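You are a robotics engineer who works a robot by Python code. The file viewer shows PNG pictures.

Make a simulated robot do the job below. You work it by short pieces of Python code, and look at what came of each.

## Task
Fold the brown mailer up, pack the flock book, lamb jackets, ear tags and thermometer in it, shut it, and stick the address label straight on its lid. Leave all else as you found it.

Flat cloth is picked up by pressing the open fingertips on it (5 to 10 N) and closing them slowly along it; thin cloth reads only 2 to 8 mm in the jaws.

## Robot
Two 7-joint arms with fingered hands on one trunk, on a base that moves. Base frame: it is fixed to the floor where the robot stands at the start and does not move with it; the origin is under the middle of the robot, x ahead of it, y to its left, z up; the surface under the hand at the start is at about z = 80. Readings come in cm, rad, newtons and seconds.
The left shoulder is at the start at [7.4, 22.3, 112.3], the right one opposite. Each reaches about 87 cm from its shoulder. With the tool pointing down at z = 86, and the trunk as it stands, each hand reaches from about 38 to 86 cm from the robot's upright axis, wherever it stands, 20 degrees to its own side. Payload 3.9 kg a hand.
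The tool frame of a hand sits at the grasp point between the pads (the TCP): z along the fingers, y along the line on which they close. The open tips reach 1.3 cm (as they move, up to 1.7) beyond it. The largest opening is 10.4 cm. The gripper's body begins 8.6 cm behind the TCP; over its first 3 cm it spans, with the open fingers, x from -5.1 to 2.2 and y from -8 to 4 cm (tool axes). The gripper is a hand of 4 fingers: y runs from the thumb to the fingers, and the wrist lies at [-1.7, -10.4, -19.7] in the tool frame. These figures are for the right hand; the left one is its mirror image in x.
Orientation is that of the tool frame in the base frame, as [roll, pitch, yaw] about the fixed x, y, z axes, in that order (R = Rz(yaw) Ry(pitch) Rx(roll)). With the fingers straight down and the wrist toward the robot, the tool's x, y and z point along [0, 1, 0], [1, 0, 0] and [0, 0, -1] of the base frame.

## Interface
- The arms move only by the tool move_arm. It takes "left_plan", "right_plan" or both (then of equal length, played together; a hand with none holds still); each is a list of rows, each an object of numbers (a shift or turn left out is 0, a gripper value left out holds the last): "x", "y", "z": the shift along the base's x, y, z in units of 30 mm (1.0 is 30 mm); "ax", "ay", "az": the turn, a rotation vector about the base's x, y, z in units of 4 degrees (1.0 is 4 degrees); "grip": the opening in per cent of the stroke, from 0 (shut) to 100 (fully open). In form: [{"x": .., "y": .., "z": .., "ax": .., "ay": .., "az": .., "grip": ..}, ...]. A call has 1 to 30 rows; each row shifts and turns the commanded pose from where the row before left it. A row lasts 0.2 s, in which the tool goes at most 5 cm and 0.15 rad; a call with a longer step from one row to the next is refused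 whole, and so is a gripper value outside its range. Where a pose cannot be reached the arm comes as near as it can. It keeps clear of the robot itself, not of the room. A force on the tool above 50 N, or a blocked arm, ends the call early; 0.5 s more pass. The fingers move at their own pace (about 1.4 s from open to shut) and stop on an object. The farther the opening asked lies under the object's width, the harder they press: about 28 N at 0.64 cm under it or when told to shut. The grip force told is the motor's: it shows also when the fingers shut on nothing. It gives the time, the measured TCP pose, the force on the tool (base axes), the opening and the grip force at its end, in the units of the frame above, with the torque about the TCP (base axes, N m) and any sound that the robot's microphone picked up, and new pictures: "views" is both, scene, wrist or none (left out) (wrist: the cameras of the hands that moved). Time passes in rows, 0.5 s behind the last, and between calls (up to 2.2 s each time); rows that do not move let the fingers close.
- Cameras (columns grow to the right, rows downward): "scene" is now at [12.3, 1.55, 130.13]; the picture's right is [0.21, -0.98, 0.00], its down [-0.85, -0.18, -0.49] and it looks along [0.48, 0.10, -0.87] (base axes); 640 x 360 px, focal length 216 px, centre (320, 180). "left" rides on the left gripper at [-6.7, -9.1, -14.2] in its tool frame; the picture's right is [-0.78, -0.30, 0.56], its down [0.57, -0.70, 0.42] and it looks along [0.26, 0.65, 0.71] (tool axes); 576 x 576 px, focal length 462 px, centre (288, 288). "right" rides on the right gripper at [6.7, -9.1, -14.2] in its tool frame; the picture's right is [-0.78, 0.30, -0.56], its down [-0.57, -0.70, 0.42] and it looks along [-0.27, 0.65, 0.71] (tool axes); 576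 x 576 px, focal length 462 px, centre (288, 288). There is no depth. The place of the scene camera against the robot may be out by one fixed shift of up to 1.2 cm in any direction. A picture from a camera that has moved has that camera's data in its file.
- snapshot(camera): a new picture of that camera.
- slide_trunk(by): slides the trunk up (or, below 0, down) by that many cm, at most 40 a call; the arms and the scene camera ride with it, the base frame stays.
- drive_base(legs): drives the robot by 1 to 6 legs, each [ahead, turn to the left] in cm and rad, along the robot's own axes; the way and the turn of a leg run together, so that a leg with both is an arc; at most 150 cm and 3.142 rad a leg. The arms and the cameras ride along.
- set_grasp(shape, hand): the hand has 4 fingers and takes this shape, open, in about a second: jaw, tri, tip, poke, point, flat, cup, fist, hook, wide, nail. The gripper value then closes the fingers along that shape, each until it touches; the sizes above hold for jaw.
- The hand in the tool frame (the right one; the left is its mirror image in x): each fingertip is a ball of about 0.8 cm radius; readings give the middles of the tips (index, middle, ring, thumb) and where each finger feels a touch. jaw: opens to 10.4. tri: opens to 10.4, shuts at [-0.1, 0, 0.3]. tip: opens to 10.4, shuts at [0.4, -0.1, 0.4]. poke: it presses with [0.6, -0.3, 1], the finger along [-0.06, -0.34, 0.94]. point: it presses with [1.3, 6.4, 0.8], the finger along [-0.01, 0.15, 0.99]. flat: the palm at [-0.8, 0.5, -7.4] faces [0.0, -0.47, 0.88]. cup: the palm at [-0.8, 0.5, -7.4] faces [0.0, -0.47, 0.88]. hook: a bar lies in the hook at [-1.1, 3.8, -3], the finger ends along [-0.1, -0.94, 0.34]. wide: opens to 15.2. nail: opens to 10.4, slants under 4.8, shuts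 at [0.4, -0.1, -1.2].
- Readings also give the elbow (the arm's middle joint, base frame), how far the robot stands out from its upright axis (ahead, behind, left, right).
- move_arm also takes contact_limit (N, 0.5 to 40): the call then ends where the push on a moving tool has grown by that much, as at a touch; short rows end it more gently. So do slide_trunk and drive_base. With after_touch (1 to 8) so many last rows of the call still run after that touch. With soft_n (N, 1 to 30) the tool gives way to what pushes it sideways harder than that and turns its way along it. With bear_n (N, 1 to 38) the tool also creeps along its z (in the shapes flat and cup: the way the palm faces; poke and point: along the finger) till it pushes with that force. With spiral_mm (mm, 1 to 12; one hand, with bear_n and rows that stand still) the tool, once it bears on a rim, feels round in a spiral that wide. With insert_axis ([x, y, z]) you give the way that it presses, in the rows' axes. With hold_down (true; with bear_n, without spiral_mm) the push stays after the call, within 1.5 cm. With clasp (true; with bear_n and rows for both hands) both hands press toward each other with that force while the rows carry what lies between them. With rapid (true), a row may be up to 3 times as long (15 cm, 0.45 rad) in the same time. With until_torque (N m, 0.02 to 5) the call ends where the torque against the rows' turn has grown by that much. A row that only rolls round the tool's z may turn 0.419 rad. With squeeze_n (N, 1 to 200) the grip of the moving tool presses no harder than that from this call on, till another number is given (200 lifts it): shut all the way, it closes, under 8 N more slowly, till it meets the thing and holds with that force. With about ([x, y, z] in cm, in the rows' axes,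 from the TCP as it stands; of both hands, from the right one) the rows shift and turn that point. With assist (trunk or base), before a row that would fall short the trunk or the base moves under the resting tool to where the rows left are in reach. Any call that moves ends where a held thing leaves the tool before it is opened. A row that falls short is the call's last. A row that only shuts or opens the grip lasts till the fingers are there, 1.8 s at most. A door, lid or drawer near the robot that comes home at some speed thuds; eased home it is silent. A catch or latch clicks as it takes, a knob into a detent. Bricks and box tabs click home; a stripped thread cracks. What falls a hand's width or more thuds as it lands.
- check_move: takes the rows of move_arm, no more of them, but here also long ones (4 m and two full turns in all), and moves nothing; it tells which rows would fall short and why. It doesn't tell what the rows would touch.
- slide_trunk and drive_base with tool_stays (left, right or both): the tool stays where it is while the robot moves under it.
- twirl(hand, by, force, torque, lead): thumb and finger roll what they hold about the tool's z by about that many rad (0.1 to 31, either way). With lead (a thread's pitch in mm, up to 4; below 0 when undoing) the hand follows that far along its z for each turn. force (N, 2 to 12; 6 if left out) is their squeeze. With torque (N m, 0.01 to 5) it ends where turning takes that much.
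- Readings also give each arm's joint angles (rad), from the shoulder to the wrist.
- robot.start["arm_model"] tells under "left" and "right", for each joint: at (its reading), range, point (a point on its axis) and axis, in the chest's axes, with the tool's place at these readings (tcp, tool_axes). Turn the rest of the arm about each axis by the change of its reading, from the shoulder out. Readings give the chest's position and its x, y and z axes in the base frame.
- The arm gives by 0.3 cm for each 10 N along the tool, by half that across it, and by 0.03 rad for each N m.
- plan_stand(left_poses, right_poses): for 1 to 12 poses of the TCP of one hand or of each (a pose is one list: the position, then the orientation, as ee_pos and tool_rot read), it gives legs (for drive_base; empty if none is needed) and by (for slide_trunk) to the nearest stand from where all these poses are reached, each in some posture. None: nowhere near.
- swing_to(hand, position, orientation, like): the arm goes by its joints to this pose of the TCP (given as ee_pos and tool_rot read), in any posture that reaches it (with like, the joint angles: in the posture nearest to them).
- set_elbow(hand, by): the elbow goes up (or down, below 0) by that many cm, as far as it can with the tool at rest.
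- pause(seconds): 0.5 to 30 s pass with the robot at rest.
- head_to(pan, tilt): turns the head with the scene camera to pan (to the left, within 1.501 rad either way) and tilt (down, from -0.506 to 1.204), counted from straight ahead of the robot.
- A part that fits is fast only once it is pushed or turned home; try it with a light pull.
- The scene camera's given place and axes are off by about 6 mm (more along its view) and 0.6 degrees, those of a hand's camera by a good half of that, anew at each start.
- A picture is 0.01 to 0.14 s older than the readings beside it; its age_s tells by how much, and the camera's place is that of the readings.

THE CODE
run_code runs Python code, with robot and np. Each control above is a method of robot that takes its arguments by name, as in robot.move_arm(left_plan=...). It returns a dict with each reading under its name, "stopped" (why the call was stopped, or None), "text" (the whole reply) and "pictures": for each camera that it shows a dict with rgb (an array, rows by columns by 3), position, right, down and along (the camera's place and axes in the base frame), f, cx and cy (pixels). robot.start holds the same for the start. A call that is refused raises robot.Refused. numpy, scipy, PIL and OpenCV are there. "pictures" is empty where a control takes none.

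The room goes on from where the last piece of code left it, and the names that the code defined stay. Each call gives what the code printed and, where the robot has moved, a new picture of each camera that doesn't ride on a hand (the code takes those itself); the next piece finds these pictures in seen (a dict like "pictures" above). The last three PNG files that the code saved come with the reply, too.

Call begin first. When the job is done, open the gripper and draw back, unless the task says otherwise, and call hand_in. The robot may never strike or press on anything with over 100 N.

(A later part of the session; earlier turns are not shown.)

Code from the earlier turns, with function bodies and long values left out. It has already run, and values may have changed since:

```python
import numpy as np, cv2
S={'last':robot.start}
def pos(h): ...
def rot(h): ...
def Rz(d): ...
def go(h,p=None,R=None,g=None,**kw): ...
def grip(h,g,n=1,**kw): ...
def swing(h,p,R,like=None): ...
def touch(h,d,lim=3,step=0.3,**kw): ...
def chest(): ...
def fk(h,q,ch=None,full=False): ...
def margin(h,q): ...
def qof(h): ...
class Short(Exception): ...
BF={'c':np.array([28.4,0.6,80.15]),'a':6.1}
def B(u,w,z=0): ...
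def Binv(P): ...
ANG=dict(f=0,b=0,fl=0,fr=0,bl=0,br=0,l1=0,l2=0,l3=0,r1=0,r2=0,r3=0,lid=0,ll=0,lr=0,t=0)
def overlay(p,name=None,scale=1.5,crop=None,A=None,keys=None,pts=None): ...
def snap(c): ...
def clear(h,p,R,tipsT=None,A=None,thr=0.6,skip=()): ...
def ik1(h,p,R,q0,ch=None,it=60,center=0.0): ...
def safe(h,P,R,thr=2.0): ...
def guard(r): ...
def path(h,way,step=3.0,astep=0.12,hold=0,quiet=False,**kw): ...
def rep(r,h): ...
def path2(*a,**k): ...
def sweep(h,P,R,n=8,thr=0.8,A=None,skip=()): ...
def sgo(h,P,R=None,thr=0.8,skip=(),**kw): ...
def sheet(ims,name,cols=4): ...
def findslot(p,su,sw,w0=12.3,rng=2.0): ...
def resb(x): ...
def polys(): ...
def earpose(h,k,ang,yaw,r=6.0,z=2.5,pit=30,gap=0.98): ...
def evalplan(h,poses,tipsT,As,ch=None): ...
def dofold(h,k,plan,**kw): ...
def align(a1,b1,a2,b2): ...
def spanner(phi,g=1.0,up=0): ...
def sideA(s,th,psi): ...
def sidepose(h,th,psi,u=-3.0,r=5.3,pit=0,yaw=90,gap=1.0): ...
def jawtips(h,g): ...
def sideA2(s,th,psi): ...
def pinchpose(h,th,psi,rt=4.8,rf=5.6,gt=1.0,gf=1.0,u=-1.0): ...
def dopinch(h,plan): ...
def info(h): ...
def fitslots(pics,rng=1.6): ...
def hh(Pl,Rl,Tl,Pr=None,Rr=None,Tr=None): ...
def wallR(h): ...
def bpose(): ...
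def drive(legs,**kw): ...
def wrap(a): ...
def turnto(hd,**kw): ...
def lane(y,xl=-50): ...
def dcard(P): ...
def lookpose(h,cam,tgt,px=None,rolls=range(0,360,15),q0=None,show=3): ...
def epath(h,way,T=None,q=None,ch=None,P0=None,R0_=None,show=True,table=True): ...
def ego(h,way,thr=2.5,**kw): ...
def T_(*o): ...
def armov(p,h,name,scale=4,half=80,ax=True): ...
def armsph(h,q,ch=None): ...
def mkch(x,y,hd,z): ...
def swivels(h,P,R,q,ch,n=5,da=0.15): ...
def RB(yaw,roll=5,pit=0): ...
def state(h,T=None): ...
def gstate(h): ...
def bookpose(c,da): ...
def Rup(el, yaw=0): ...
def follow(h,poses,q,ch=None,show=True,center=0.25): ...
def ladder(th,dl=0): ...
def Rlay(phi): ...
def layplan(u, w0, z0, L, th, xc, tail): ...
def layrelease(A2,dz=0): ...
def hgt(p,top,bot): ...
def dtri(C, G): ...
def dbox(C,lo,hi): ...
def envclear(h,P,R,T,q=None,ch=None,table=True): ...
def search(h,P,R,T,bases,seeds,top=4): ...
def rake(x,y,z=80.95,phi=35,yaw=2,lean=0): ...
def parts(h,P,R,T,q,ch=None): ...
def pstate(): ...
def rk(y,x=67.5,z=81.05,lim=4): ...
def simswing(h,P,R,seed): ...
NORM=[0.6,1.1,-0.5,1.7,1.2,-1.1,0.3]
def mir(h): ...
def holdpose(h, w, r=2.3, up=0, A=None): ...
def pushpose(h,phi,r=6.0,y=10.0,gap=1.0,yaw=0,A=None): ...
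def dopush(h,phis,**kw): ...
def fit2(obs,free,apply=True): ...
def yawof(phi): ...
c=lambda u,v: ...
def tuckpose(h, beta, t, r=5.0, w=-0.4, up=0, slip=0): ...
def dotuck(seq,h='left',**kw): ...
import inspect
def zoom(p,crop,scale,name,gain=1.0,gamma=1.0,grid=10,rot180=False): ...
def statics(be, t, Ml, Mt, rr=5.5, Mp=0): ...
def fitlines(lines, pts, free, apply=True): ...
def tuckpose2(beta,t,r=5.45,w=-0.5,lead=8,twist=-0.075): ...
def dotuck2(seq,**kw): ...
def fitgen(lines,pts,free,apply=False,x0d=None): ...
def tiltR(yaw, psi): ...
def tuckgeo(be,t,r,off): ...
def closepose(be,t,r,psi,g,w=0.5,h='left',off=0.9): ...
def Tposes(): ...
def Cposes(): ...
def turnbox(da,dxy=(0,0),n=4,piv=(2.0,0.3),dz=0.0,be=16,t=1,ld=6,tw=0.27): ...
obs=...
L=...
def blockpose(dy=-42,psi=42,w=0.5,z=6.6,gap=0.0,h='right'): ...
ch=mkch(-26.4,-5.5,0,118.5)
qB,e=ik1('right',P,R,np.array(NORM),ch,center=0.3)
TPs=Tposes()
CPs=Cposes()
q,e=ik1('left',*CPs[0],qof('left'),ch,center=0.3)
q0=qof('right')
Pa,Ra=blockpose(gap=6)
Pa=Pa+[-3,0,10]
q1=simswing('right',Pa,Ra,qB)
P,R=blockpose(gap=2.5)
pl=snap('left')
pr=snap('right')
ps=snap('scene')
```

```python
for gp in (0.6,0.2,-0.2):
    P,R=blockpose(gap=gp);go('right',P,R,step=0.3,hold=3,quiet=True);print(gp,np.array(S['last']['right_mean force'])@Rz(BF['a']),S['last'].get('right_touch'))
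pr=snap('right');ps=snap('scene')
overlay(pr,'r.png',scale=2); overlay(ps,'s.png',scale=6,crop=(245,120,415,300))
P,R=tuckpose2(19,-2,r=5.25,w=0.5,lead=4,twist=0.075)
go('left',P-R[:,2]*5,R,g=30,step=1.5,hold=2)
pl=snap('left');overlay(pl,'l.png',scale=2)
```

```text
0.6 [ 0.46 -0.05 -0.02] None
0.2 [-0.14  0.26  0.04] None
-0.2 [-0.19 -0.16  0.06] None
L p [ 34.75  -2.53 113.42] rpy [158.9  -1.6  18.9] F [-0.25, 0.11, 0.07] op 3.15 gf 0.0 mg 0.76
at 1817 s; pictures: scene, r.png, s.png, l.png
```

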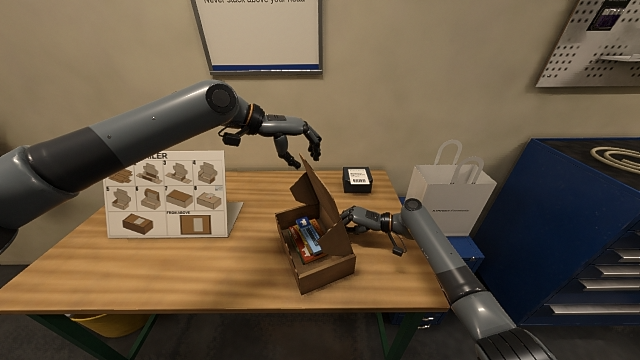

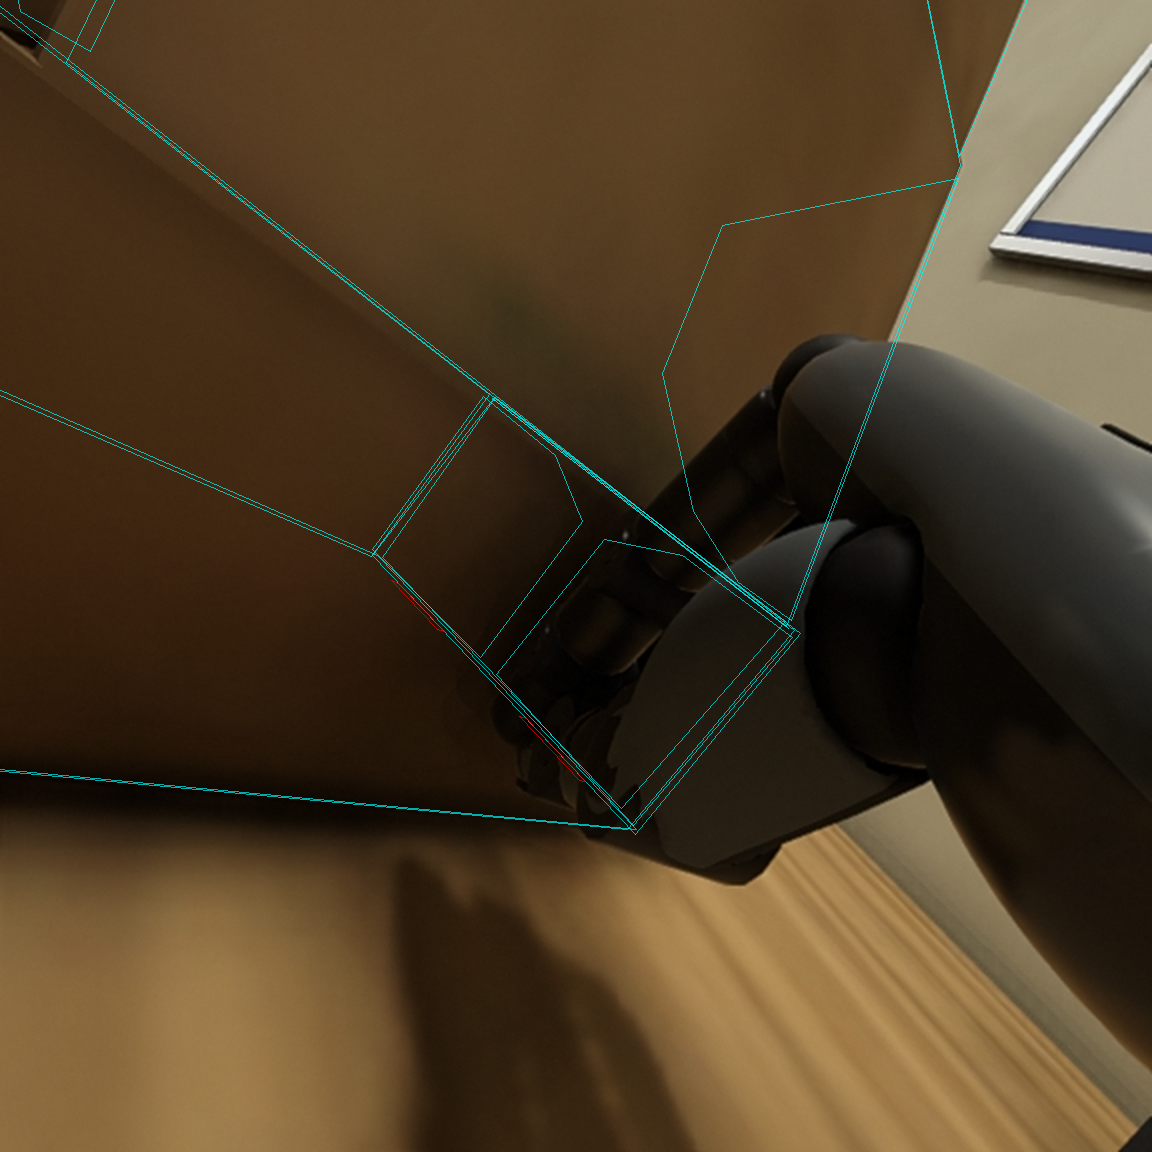

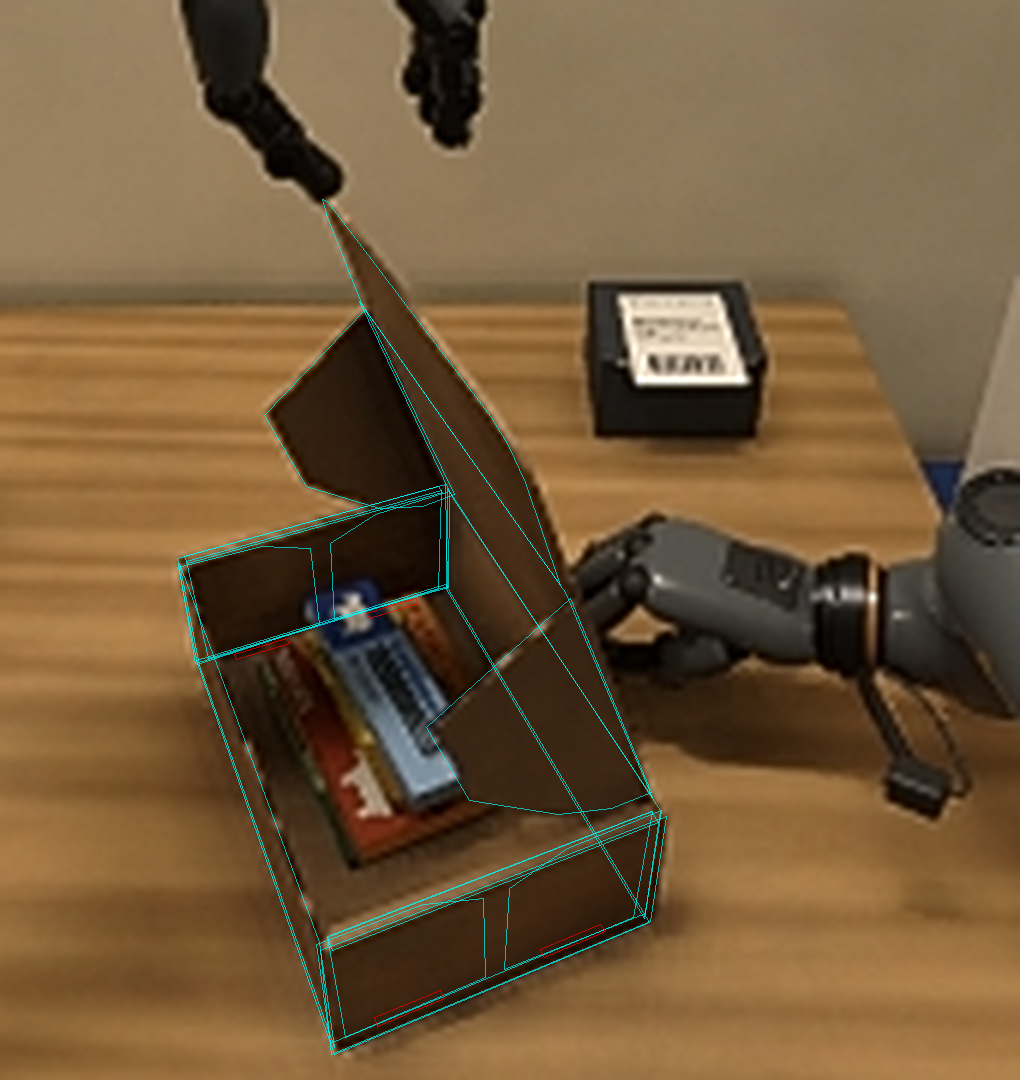

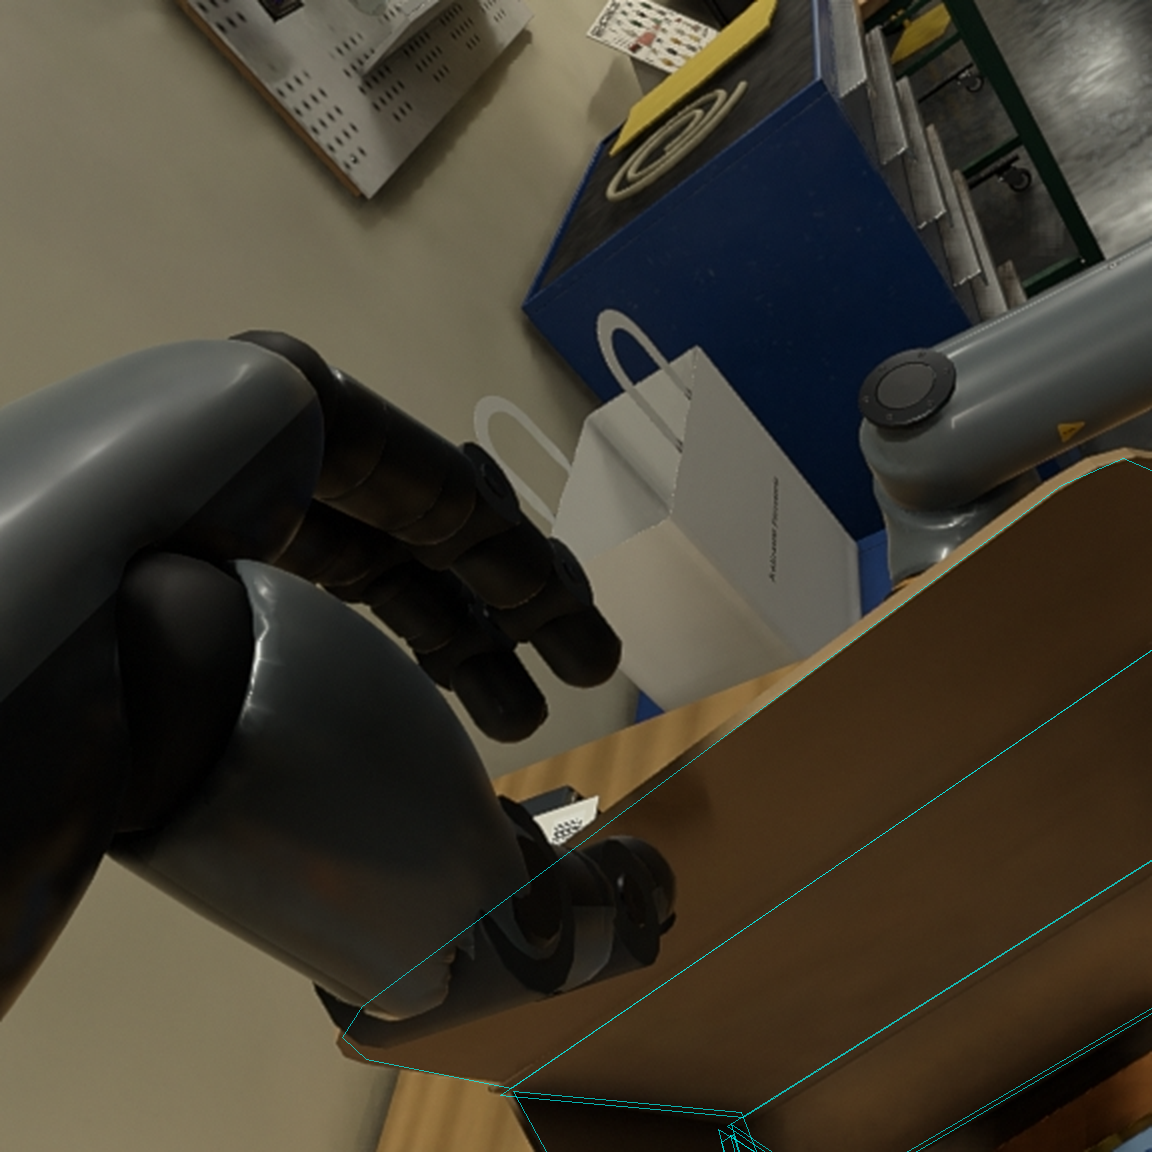

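```python
for gp in np.arange(-0.35,-1.3,-0.15):
    P,R=blockpose(gap=gp);go('right',P,R,step=0.15,hold=5,quiet=True);f=np.array(S['last']['right_mean force'])@Rz(BF['a']);print(round(gp,2),f,S['last'].get('right_touch'),Binv(pos('right')))
    if f[0]>0.9 or S['last'].get('right_touch'): break
GP=gp
pr=snap('right');overlay(pr,'r.png',scale=2)
```

```text
-0.35 [ 0.25  0.06 -0.1 ] None [10.59  0.37  3.91]
-0.5 [0.25 0.01 0.04] None [10.23  0.38  3.88]
-0.65 [ 0.02 -0.15  0.13] None [10.27  0.51  4.05]
-0.8 [-0.16  0.22  0.11] None [10.24  0.28  4.  ]
-0.95 [1.72 0.34 0.46] None [9.73 0.31 3.84]
at 1826 s; pictures: scene, r.png
```

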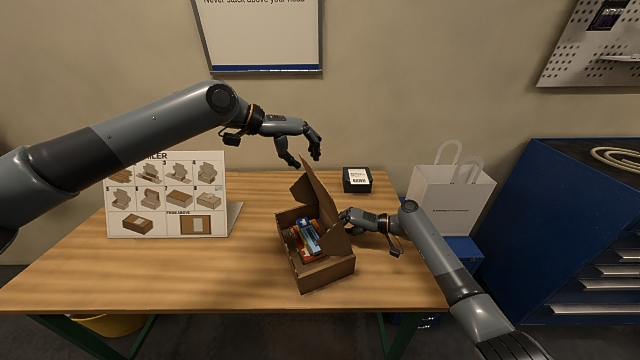

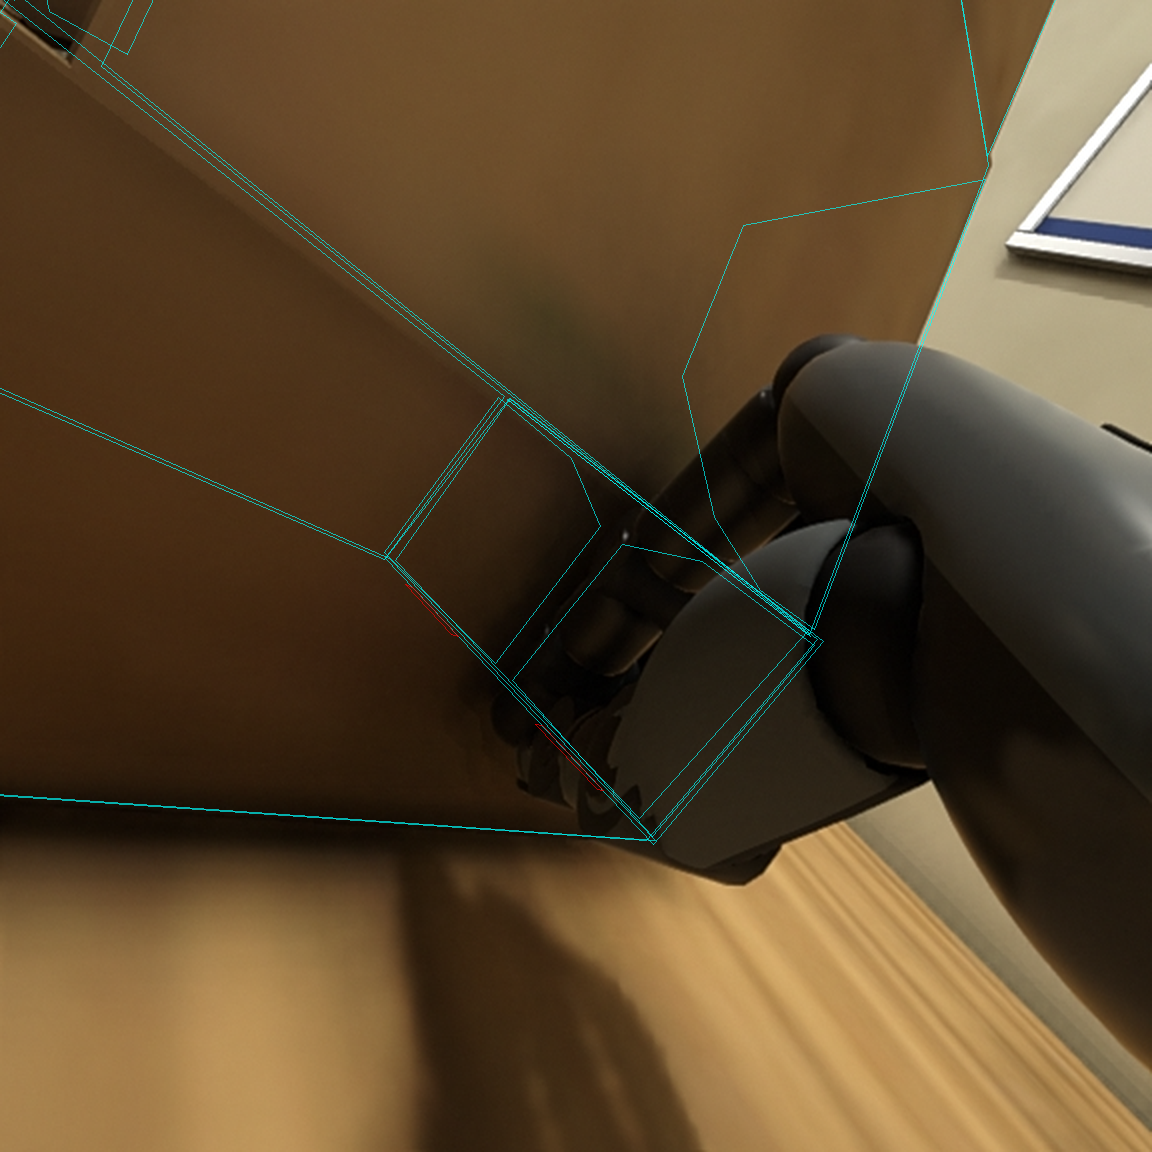

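```python
P,R=tuckpose2(19,-2,r=5.25,w=0.5,lead=4,twist=0.075)
go('left',P,R,step=1,hold=2,quiet=True);print(S['last']['left_mean force'])
grip('left',0,n=2)
def dotuck2(seq,**kw):
    for be,t,ld in seq:
        P,R=tuckpose2(be,t,lead=ld,twist=0.075,**kw); go('left',P,R,step=0.5,astep=0.05,hold=3,quiet=True); r=S['last'];Rb=Rz(BF['a'])
        print((be,t,ld),Binv(pos('left')),'FL',np.round(np.array(r['left_mean force'])@Rb,1),'TL',np.round(np.array(r['left_wrist_torque'])@Rb,2),'FR',np.round(np.array(r.get('right_mean force',r['right_contact_force']))@Rb,1),r['left_gripper_force'],r['stopped'],[l for l in r['text'].split('\n') if 'heard' in l]); ANG.update(lid=be+1,t=t)
        if np.linalg.norm(r['left_mean force'])>18: print('force high');break
dotuck2([(19,6,14),(18,16,18),(16,28,16),(14,40,14)],r=5.25,w=0.5)
pl=snap('left');pr=snap('right');ps=snap('scene')
overlay(pr,'r.png',scale=1.5); overlay(pl,'l.png',scale=1.5); overlay(ps,'s.png',scale=6,crop=(245,120,415,300))
```

```text
[0.12, 0.71, -0.32]
L p [ 35.54  -4.32 108.62] rpy [159.3  -1.6  19.1] F [-0.05, 0.02, 0.3] op 0.0 gf 25.1 mg 0.76 imrT 
(19, 6, 14) [ 0.66  0.58 28.42] FL [-0.2  0.   0. ] TL [0.01 0.2  0.02] FR [ 0.  -0.2  0.1] 25.2 None []
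(18, 16, 18) [ 0.09  0.43 28.02] FL [-1.5 -0.5  0.2] TL [-0.01  0.34  0.01] FR [ 1.5 -0.1 -0.2] 25.2 None []
(16, 28, 16) [-0.1   0.53 27.79] FL [-3.  -1.4  2.1] TL [-0.02  0.33  0.02] FR [ 1.9  0.4 -0.7] 24.7 None []
(14, 40, 14) [-0.24  0.55 27.19] FL [-3.5  0.3  5.5] TL [ 0.1   0.11 -0.11] FR [ 3.   0.  -0.6] 25.4 None []
at 1839 s; pictures: scene, r.png, l.png, s.png
```

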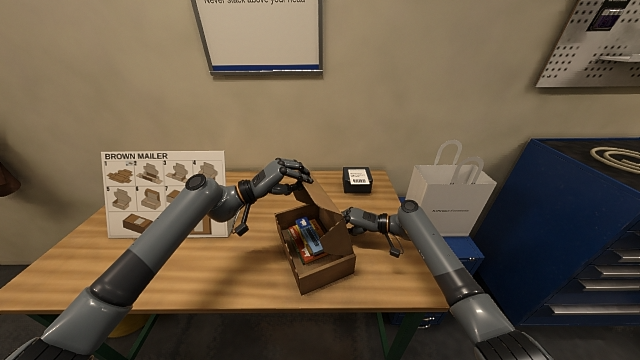

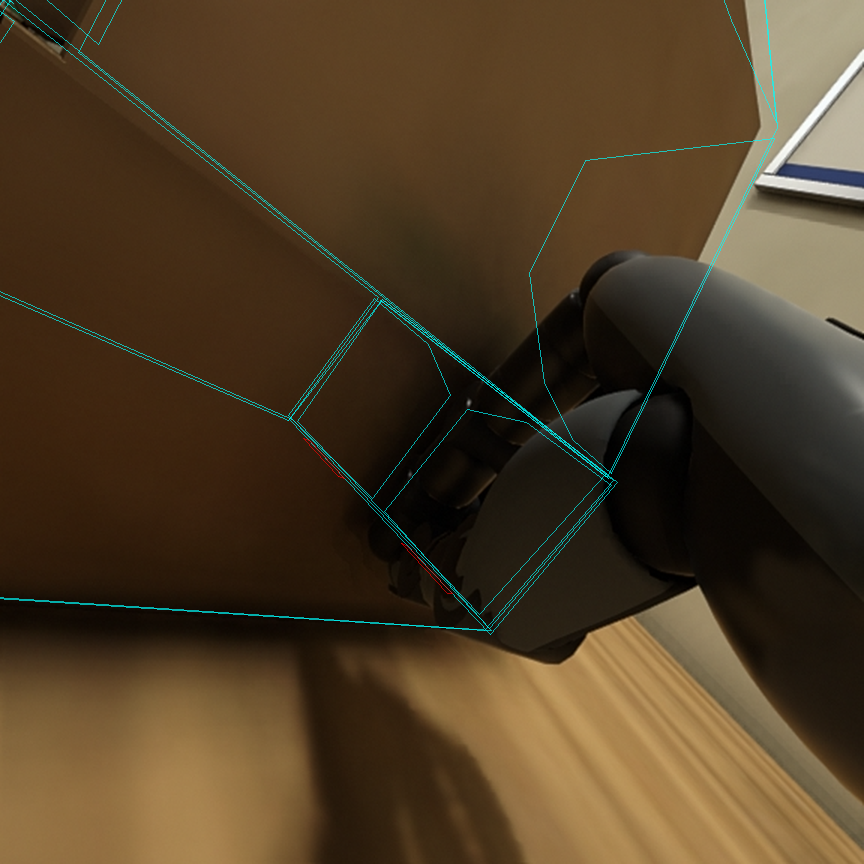

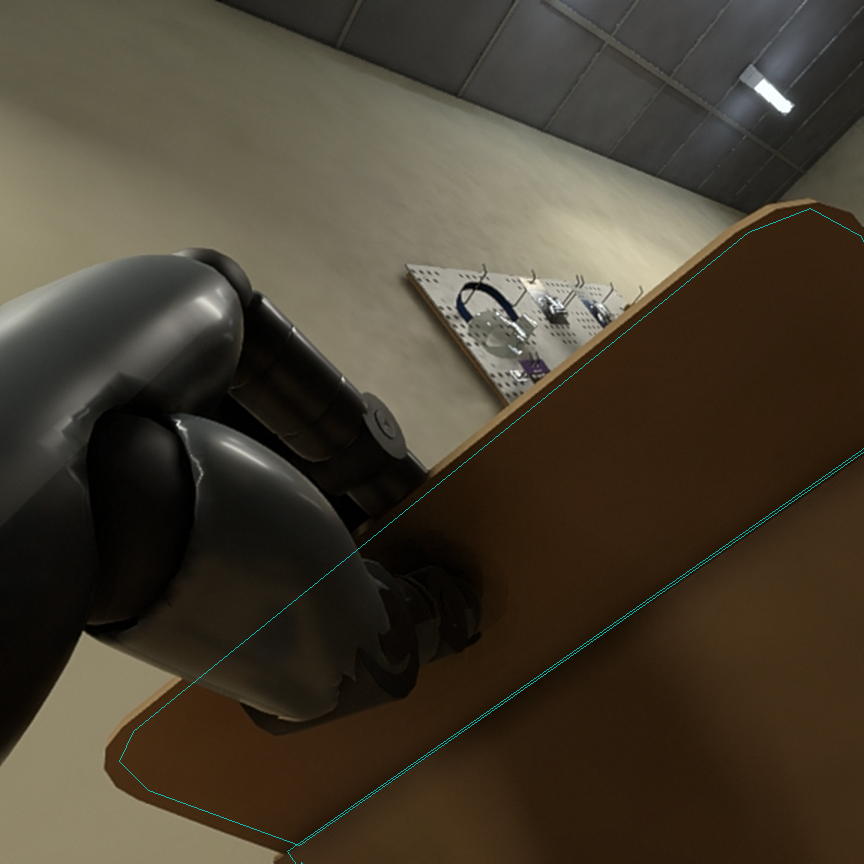

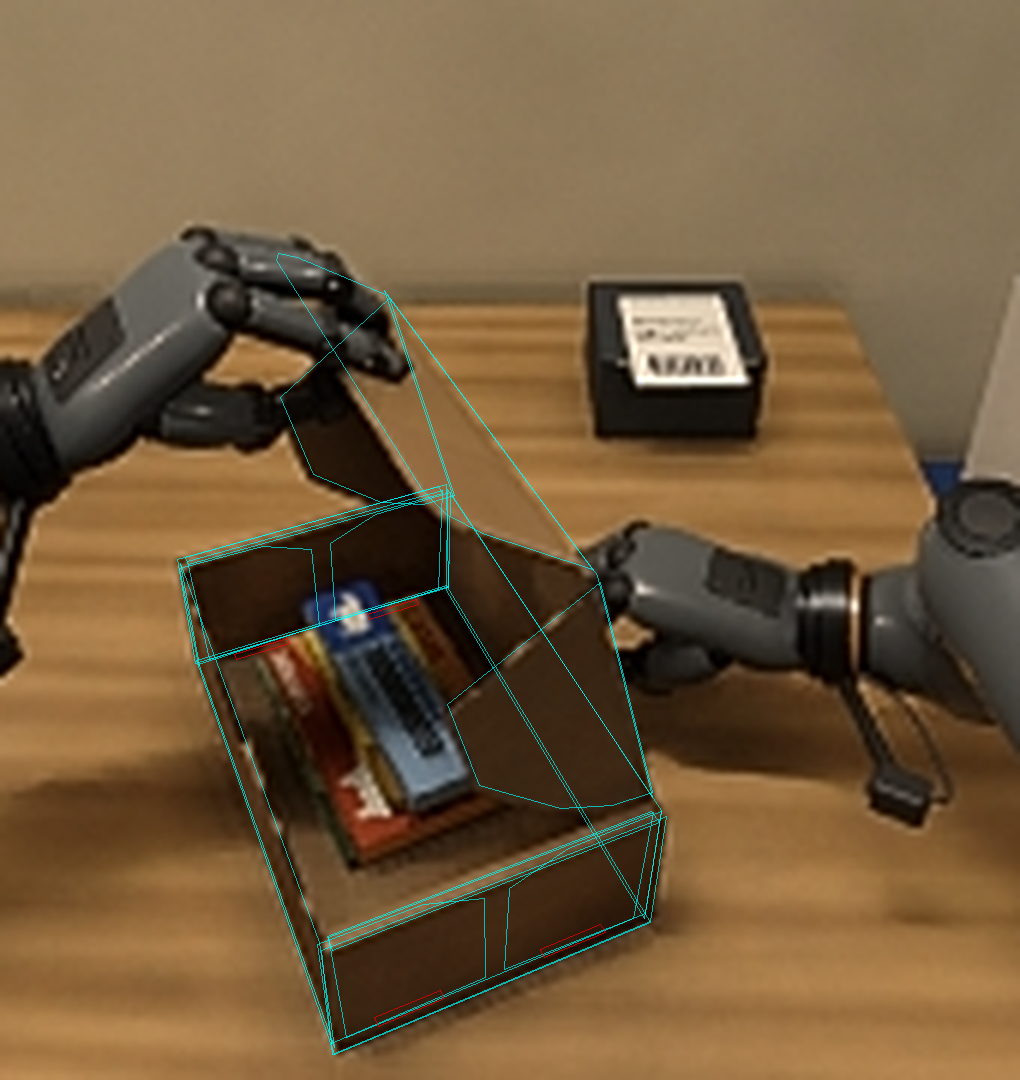

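```python
seq=[(12,52,8),(10,64,4),(8,76,0),(7,88,-5),(6,100,-9)]
q=qof('left')
for be,t,ld in seq:
    P,R=tuckpose2(be,t,r=5.25,w=0.5,lead=ld,twist=0.075);q,e=ik1('left',P,R,q)
    print((be,t),q,'%.4f %.2f'%(e,margin('left',q)),envclear('left',P,R,S['last']['left_fingertips'],q),clear('left',P,R,A={'lid':be+1,'t':t},thr=2.5,skip=('t',)))
dotuck2(seq[:4],r=5.25,w=0.5)
pl=snap('left');pr=snap('right');ps=snap('scene')
overlay(pr,'r.png',scale=1.5); overlay(pl,'l.png',scale=1.5); overlay(ps,'s.png',scale=5,crop=(205,120,415,300))
```

```text
(12, 52) [ 0.48  0.62 -0.27  1.67  2.43 -0.73 -1.47] 0.0000 0.43 {'card': (17.0, 'wrist'), 'wall': (45.5, 'ringT'), 'table': (17.5, 'wrist')} 
(10, 64) [ 0.44  0.51 -0.21  1.6   2.47 -0.82 -1.6 ] 0.0001 0.39 {'card': (15.7, 'wrist'), 'wall': (45.4, 'ringT'), 'table': (14.5, 'wrist')} 
(8, 76) [ 0.43  0.4  -0.16  1.5   2.51 -0.92 -1.71] 0.0001 0.35 {'card': (14.5, 'wrist'), 'wall': (45.3, 'ringT'), 'table': (11.4, 'wrist')} 
(7, 88) [ 0.43  0.3  -0.11  1.39  2.55 -1.04 -1.82] 0.0000 0.31 {'card': (13.5, 'wrist'), 'wall': (45.2, 'ringT'), 'table': (8.3, 'wrist')} 
(6, 100) [ 0.46  0.2  -0.05  1.24  2.6  -1.18 -1.92] 0.0000 0.27 {'card': (12.9, 'wrist'), 'wall': (45.1, 'ringT'), 'table': (5.0, 'wrist')} cam/f:2.3
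(12, 52, 8) [-0.08  0.49 26.33] FL [-3.8  2.2  8.6] TL [ 0.16  0.01 -0.06] FR [ 4.2  1.1 -0.2] 25.0 None []
(10, 64, 4) [ 0.18  0.53 25.23] FL [-3.1  0.9  7. ] TL [ 0.13 -0.05 -0.01] FR [4.9 1.5 0.1] 25.1 None []
(8, 76, 0) [ 0.52  0.48 24.55] FL [-2.9  0.9  6.6] TL [ 0.12 -0.06 -0.04] FR [ 5.3  1.1 -0.1] 24.8 None []
(7, 88, -5) [ 0.93  0.47 23.56] FL [-2.9  1.3  6.5] TL [ 0.09 -0.16  0.05] FR [4.4 0.4 0.2] 25.3 None []
at 1846 s; pictures: scene, r.png, l.png, s.png
```

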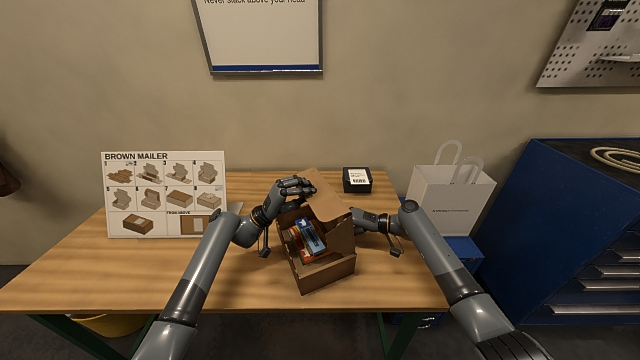

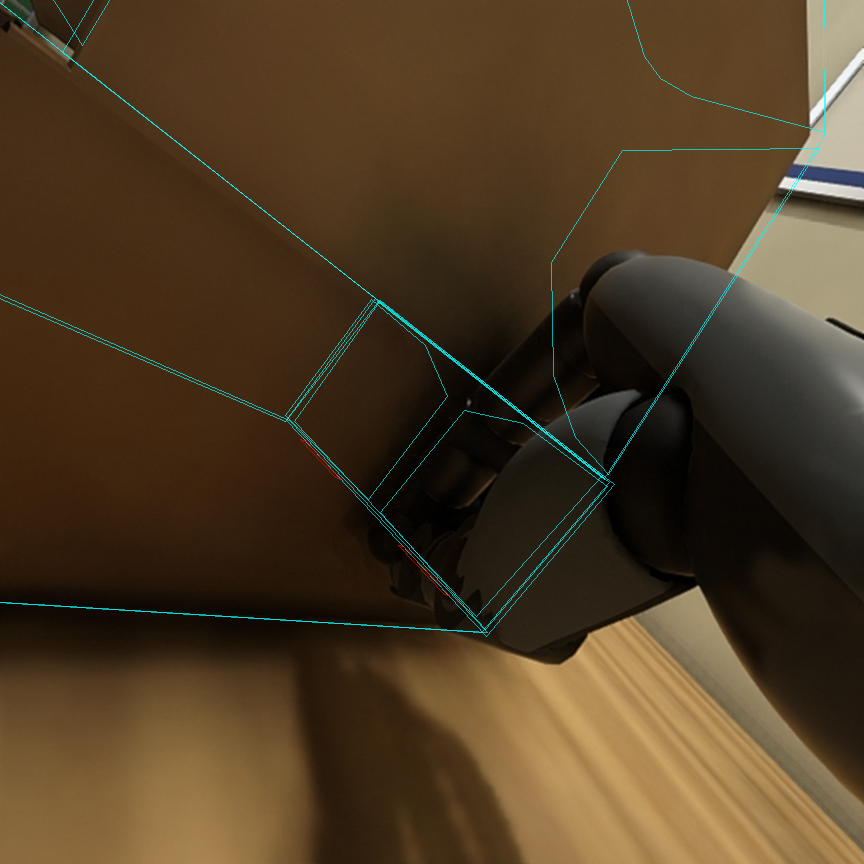

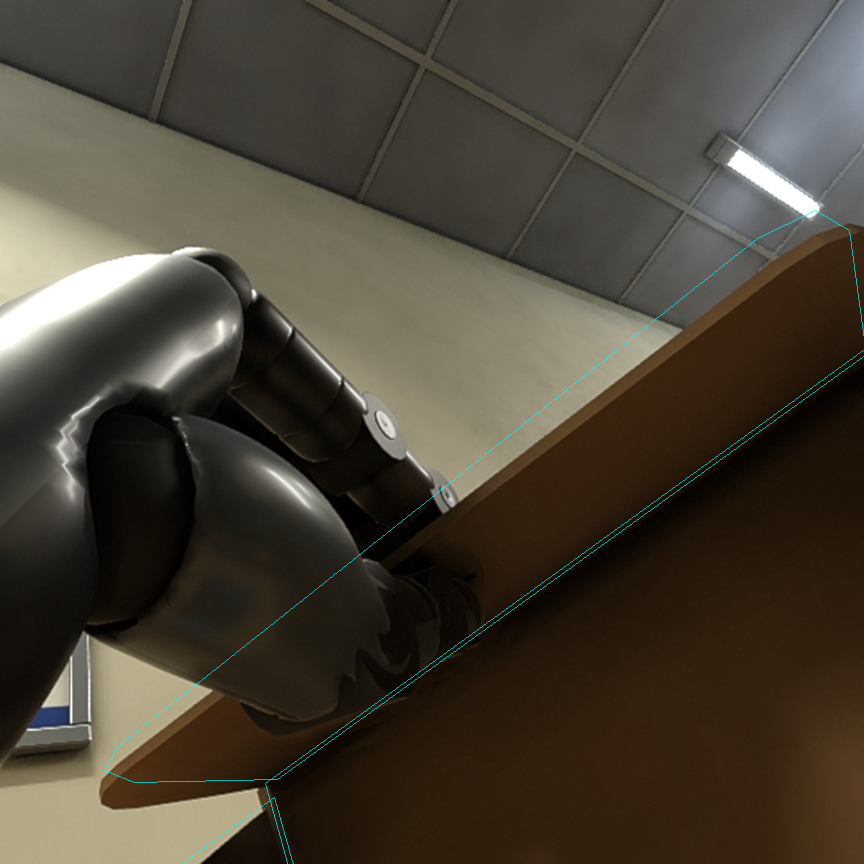

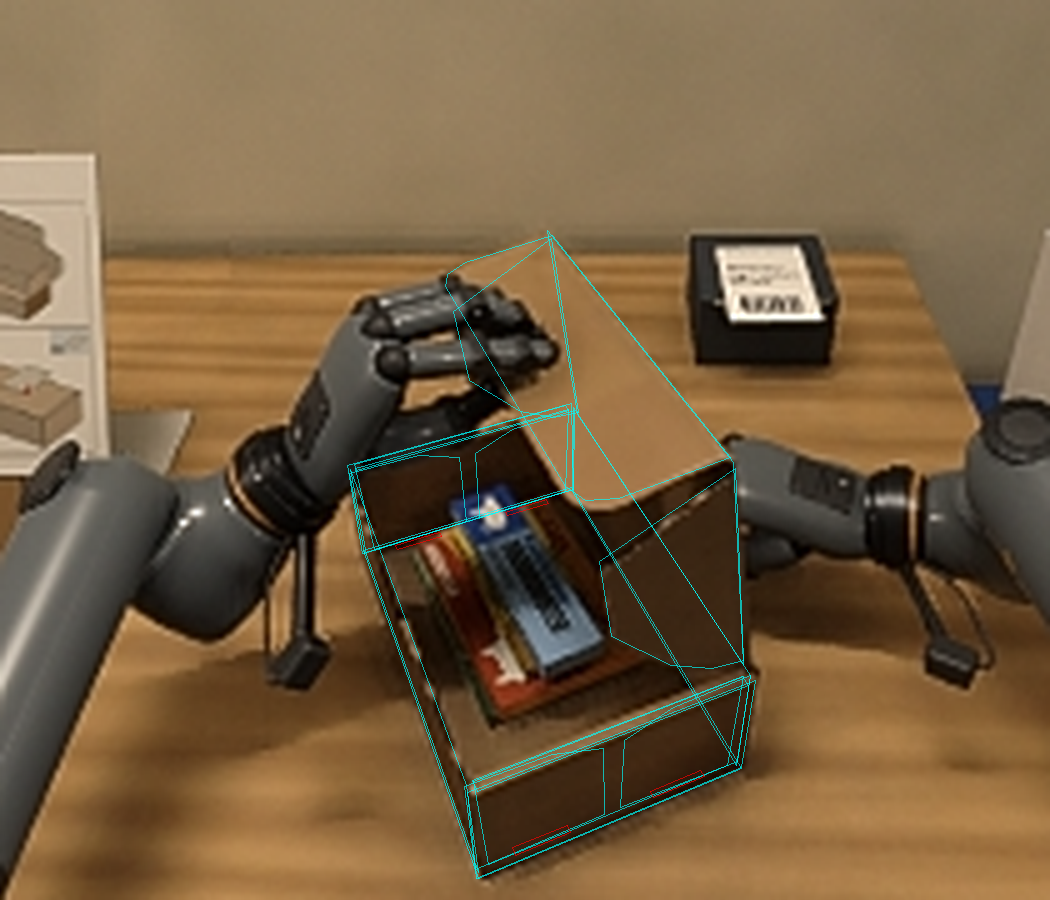

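```python
dotuck2([(6,98,-9)],r=5.25,w=0.5)
dotuck2([(9,85,-3),(12,72,2),(15,62,4),(16,55,4)],r=5.25,w=0.5)
```

```text
(6, 98, -9) [ 1.12  0.43 22.81] FL [-2.9  0.4  7.6] TL [ 0.11 -0.25 -0.02] FR [ 4.1  1.3 -0.4] 24.7 None []
(9, 85, -3) [ 0.23  0.59 23.45] FL [-2.1 -1.2  4.4] TL [ 0.03 -0.1  -0.03] FR [ 3.6  0.3 -0.4] 25.0 None []
(12, 72, 2) [-0.42  0.35 24.16] FL [-1.1  0.4  2. ] TL [-0.05 -0.07 -0.01] FR [ 2.7 -0.5  0.4] 24.7 None []
(15, 62, 4) [-1.22  0.52 24.71] FL [-0.1 -1.1  0.4] TL [-0.09 -0.03 -0.02] FR [ 0.7 -0.2 -0. ] 25.4 None []
(16, 55, 4) [-1.37  0.58 25.2 ] FL [ 0.2 -0.9  0.1] TL [-0.07 -0.02 -0.03] FR [-0.2 -0.2 -0.2] 24.9 None []
at 1853 s; pictures: scene
```

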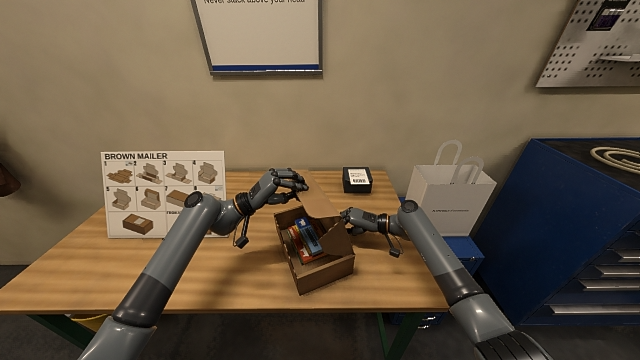

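```python
try: grip('left',45)
except Short as e: print('short',e)
go('left',pos('left')-rot('left')[:,2]*7,step=1.5,hold=2,quiet=True)
Rv=tiltR(BF['a'],12)
Pv=B(-10,0.5,30)
print(epath('left',[(Pv,Rv)]),sweep('left',Pv,Rv,thr=1.5))
sgo('left',Pv,Rv,step=2,hold=2,g=100)
pl=snap('left');pr=snap('right');ps=snap('scene')
overlay(pr,'r.png',scale=1.5); overlay(pl,'l.png',scale=2); overlay(ps,'s.png',scale=7,crop=(245,150,395,300))
```

```text
L p [ 34.49  -1.53 105.34] rpy [105.1  -4.   22.3] F [-0.18, 0.01, 0.06] op 4.59 gf 0.0 mg 0.56  
  path {'card': (20.2, 'wrist'), 'wall': (47.2, 'ringP'), 'table': (20.9, 'wrist')} mg 0.53 err 0.000
(20.2, np.float64(8.946271678813037e-07), array([ 1.03,  1.23, -0.66,  1.93,  1.87, -1.05, -0.31])) []
L p [ 30.83   6.6  110.19] rpy [168.1  -0.2  23.2] F [-0.01, 0.15, 0.09] op 10.41 gf 0.0 mg 0.58
at 1860 s; pictures: scene, r.png, l.png, s.png
```

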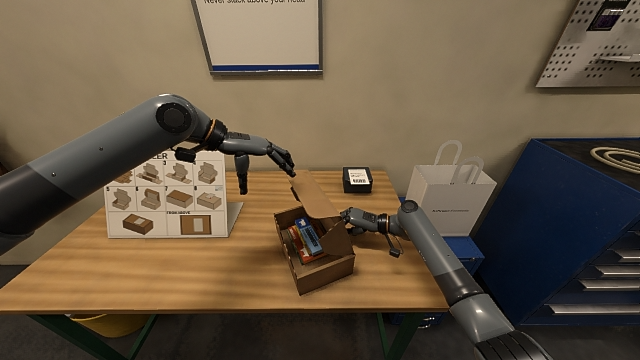

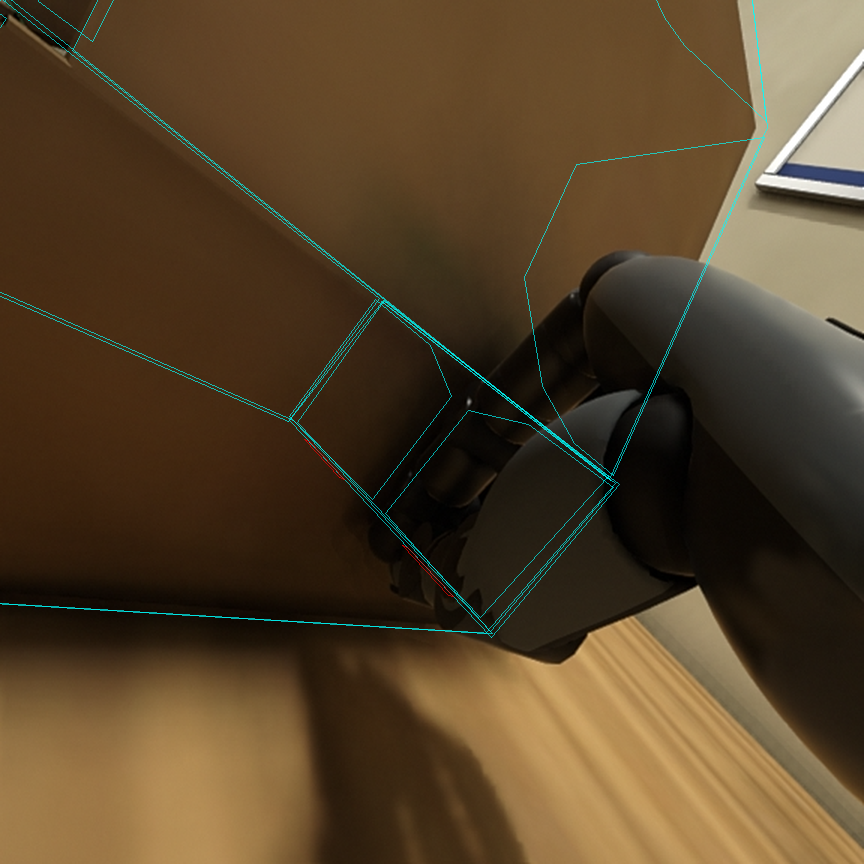

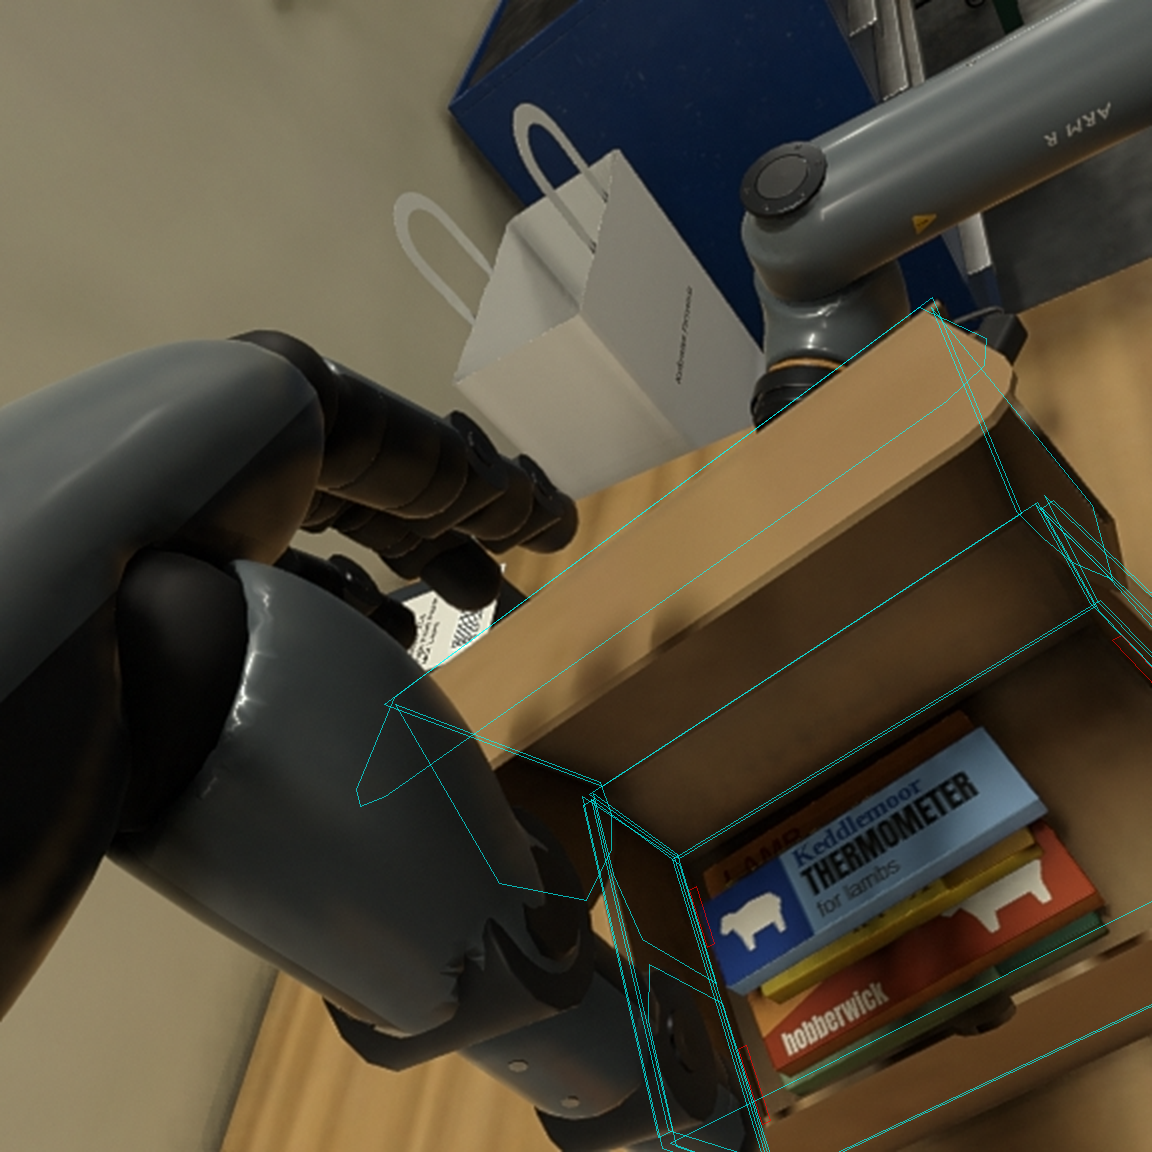

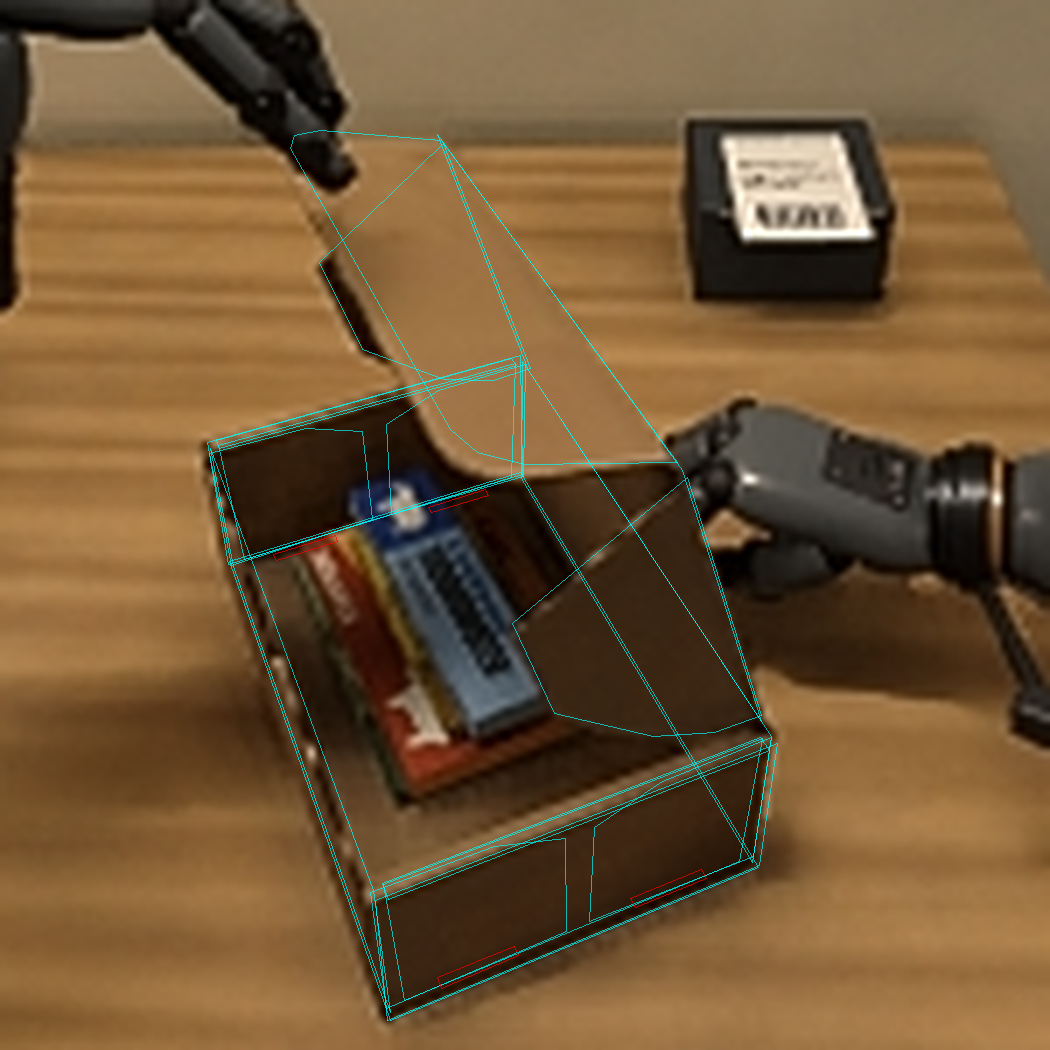

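```python
zoom(ps,(265,155,375,300),7,'s.png',gamma=0.6)
zoom(pl,(220,130,576,576),2.5,'l.png',gamma=0.6,grid=10)
zoom(pr,(0,0,576,576),1.8,'r.png',gamma=0.6,grid=20)
```

```text
at 1860 s; pictures: s.png, l.png, r.png
```

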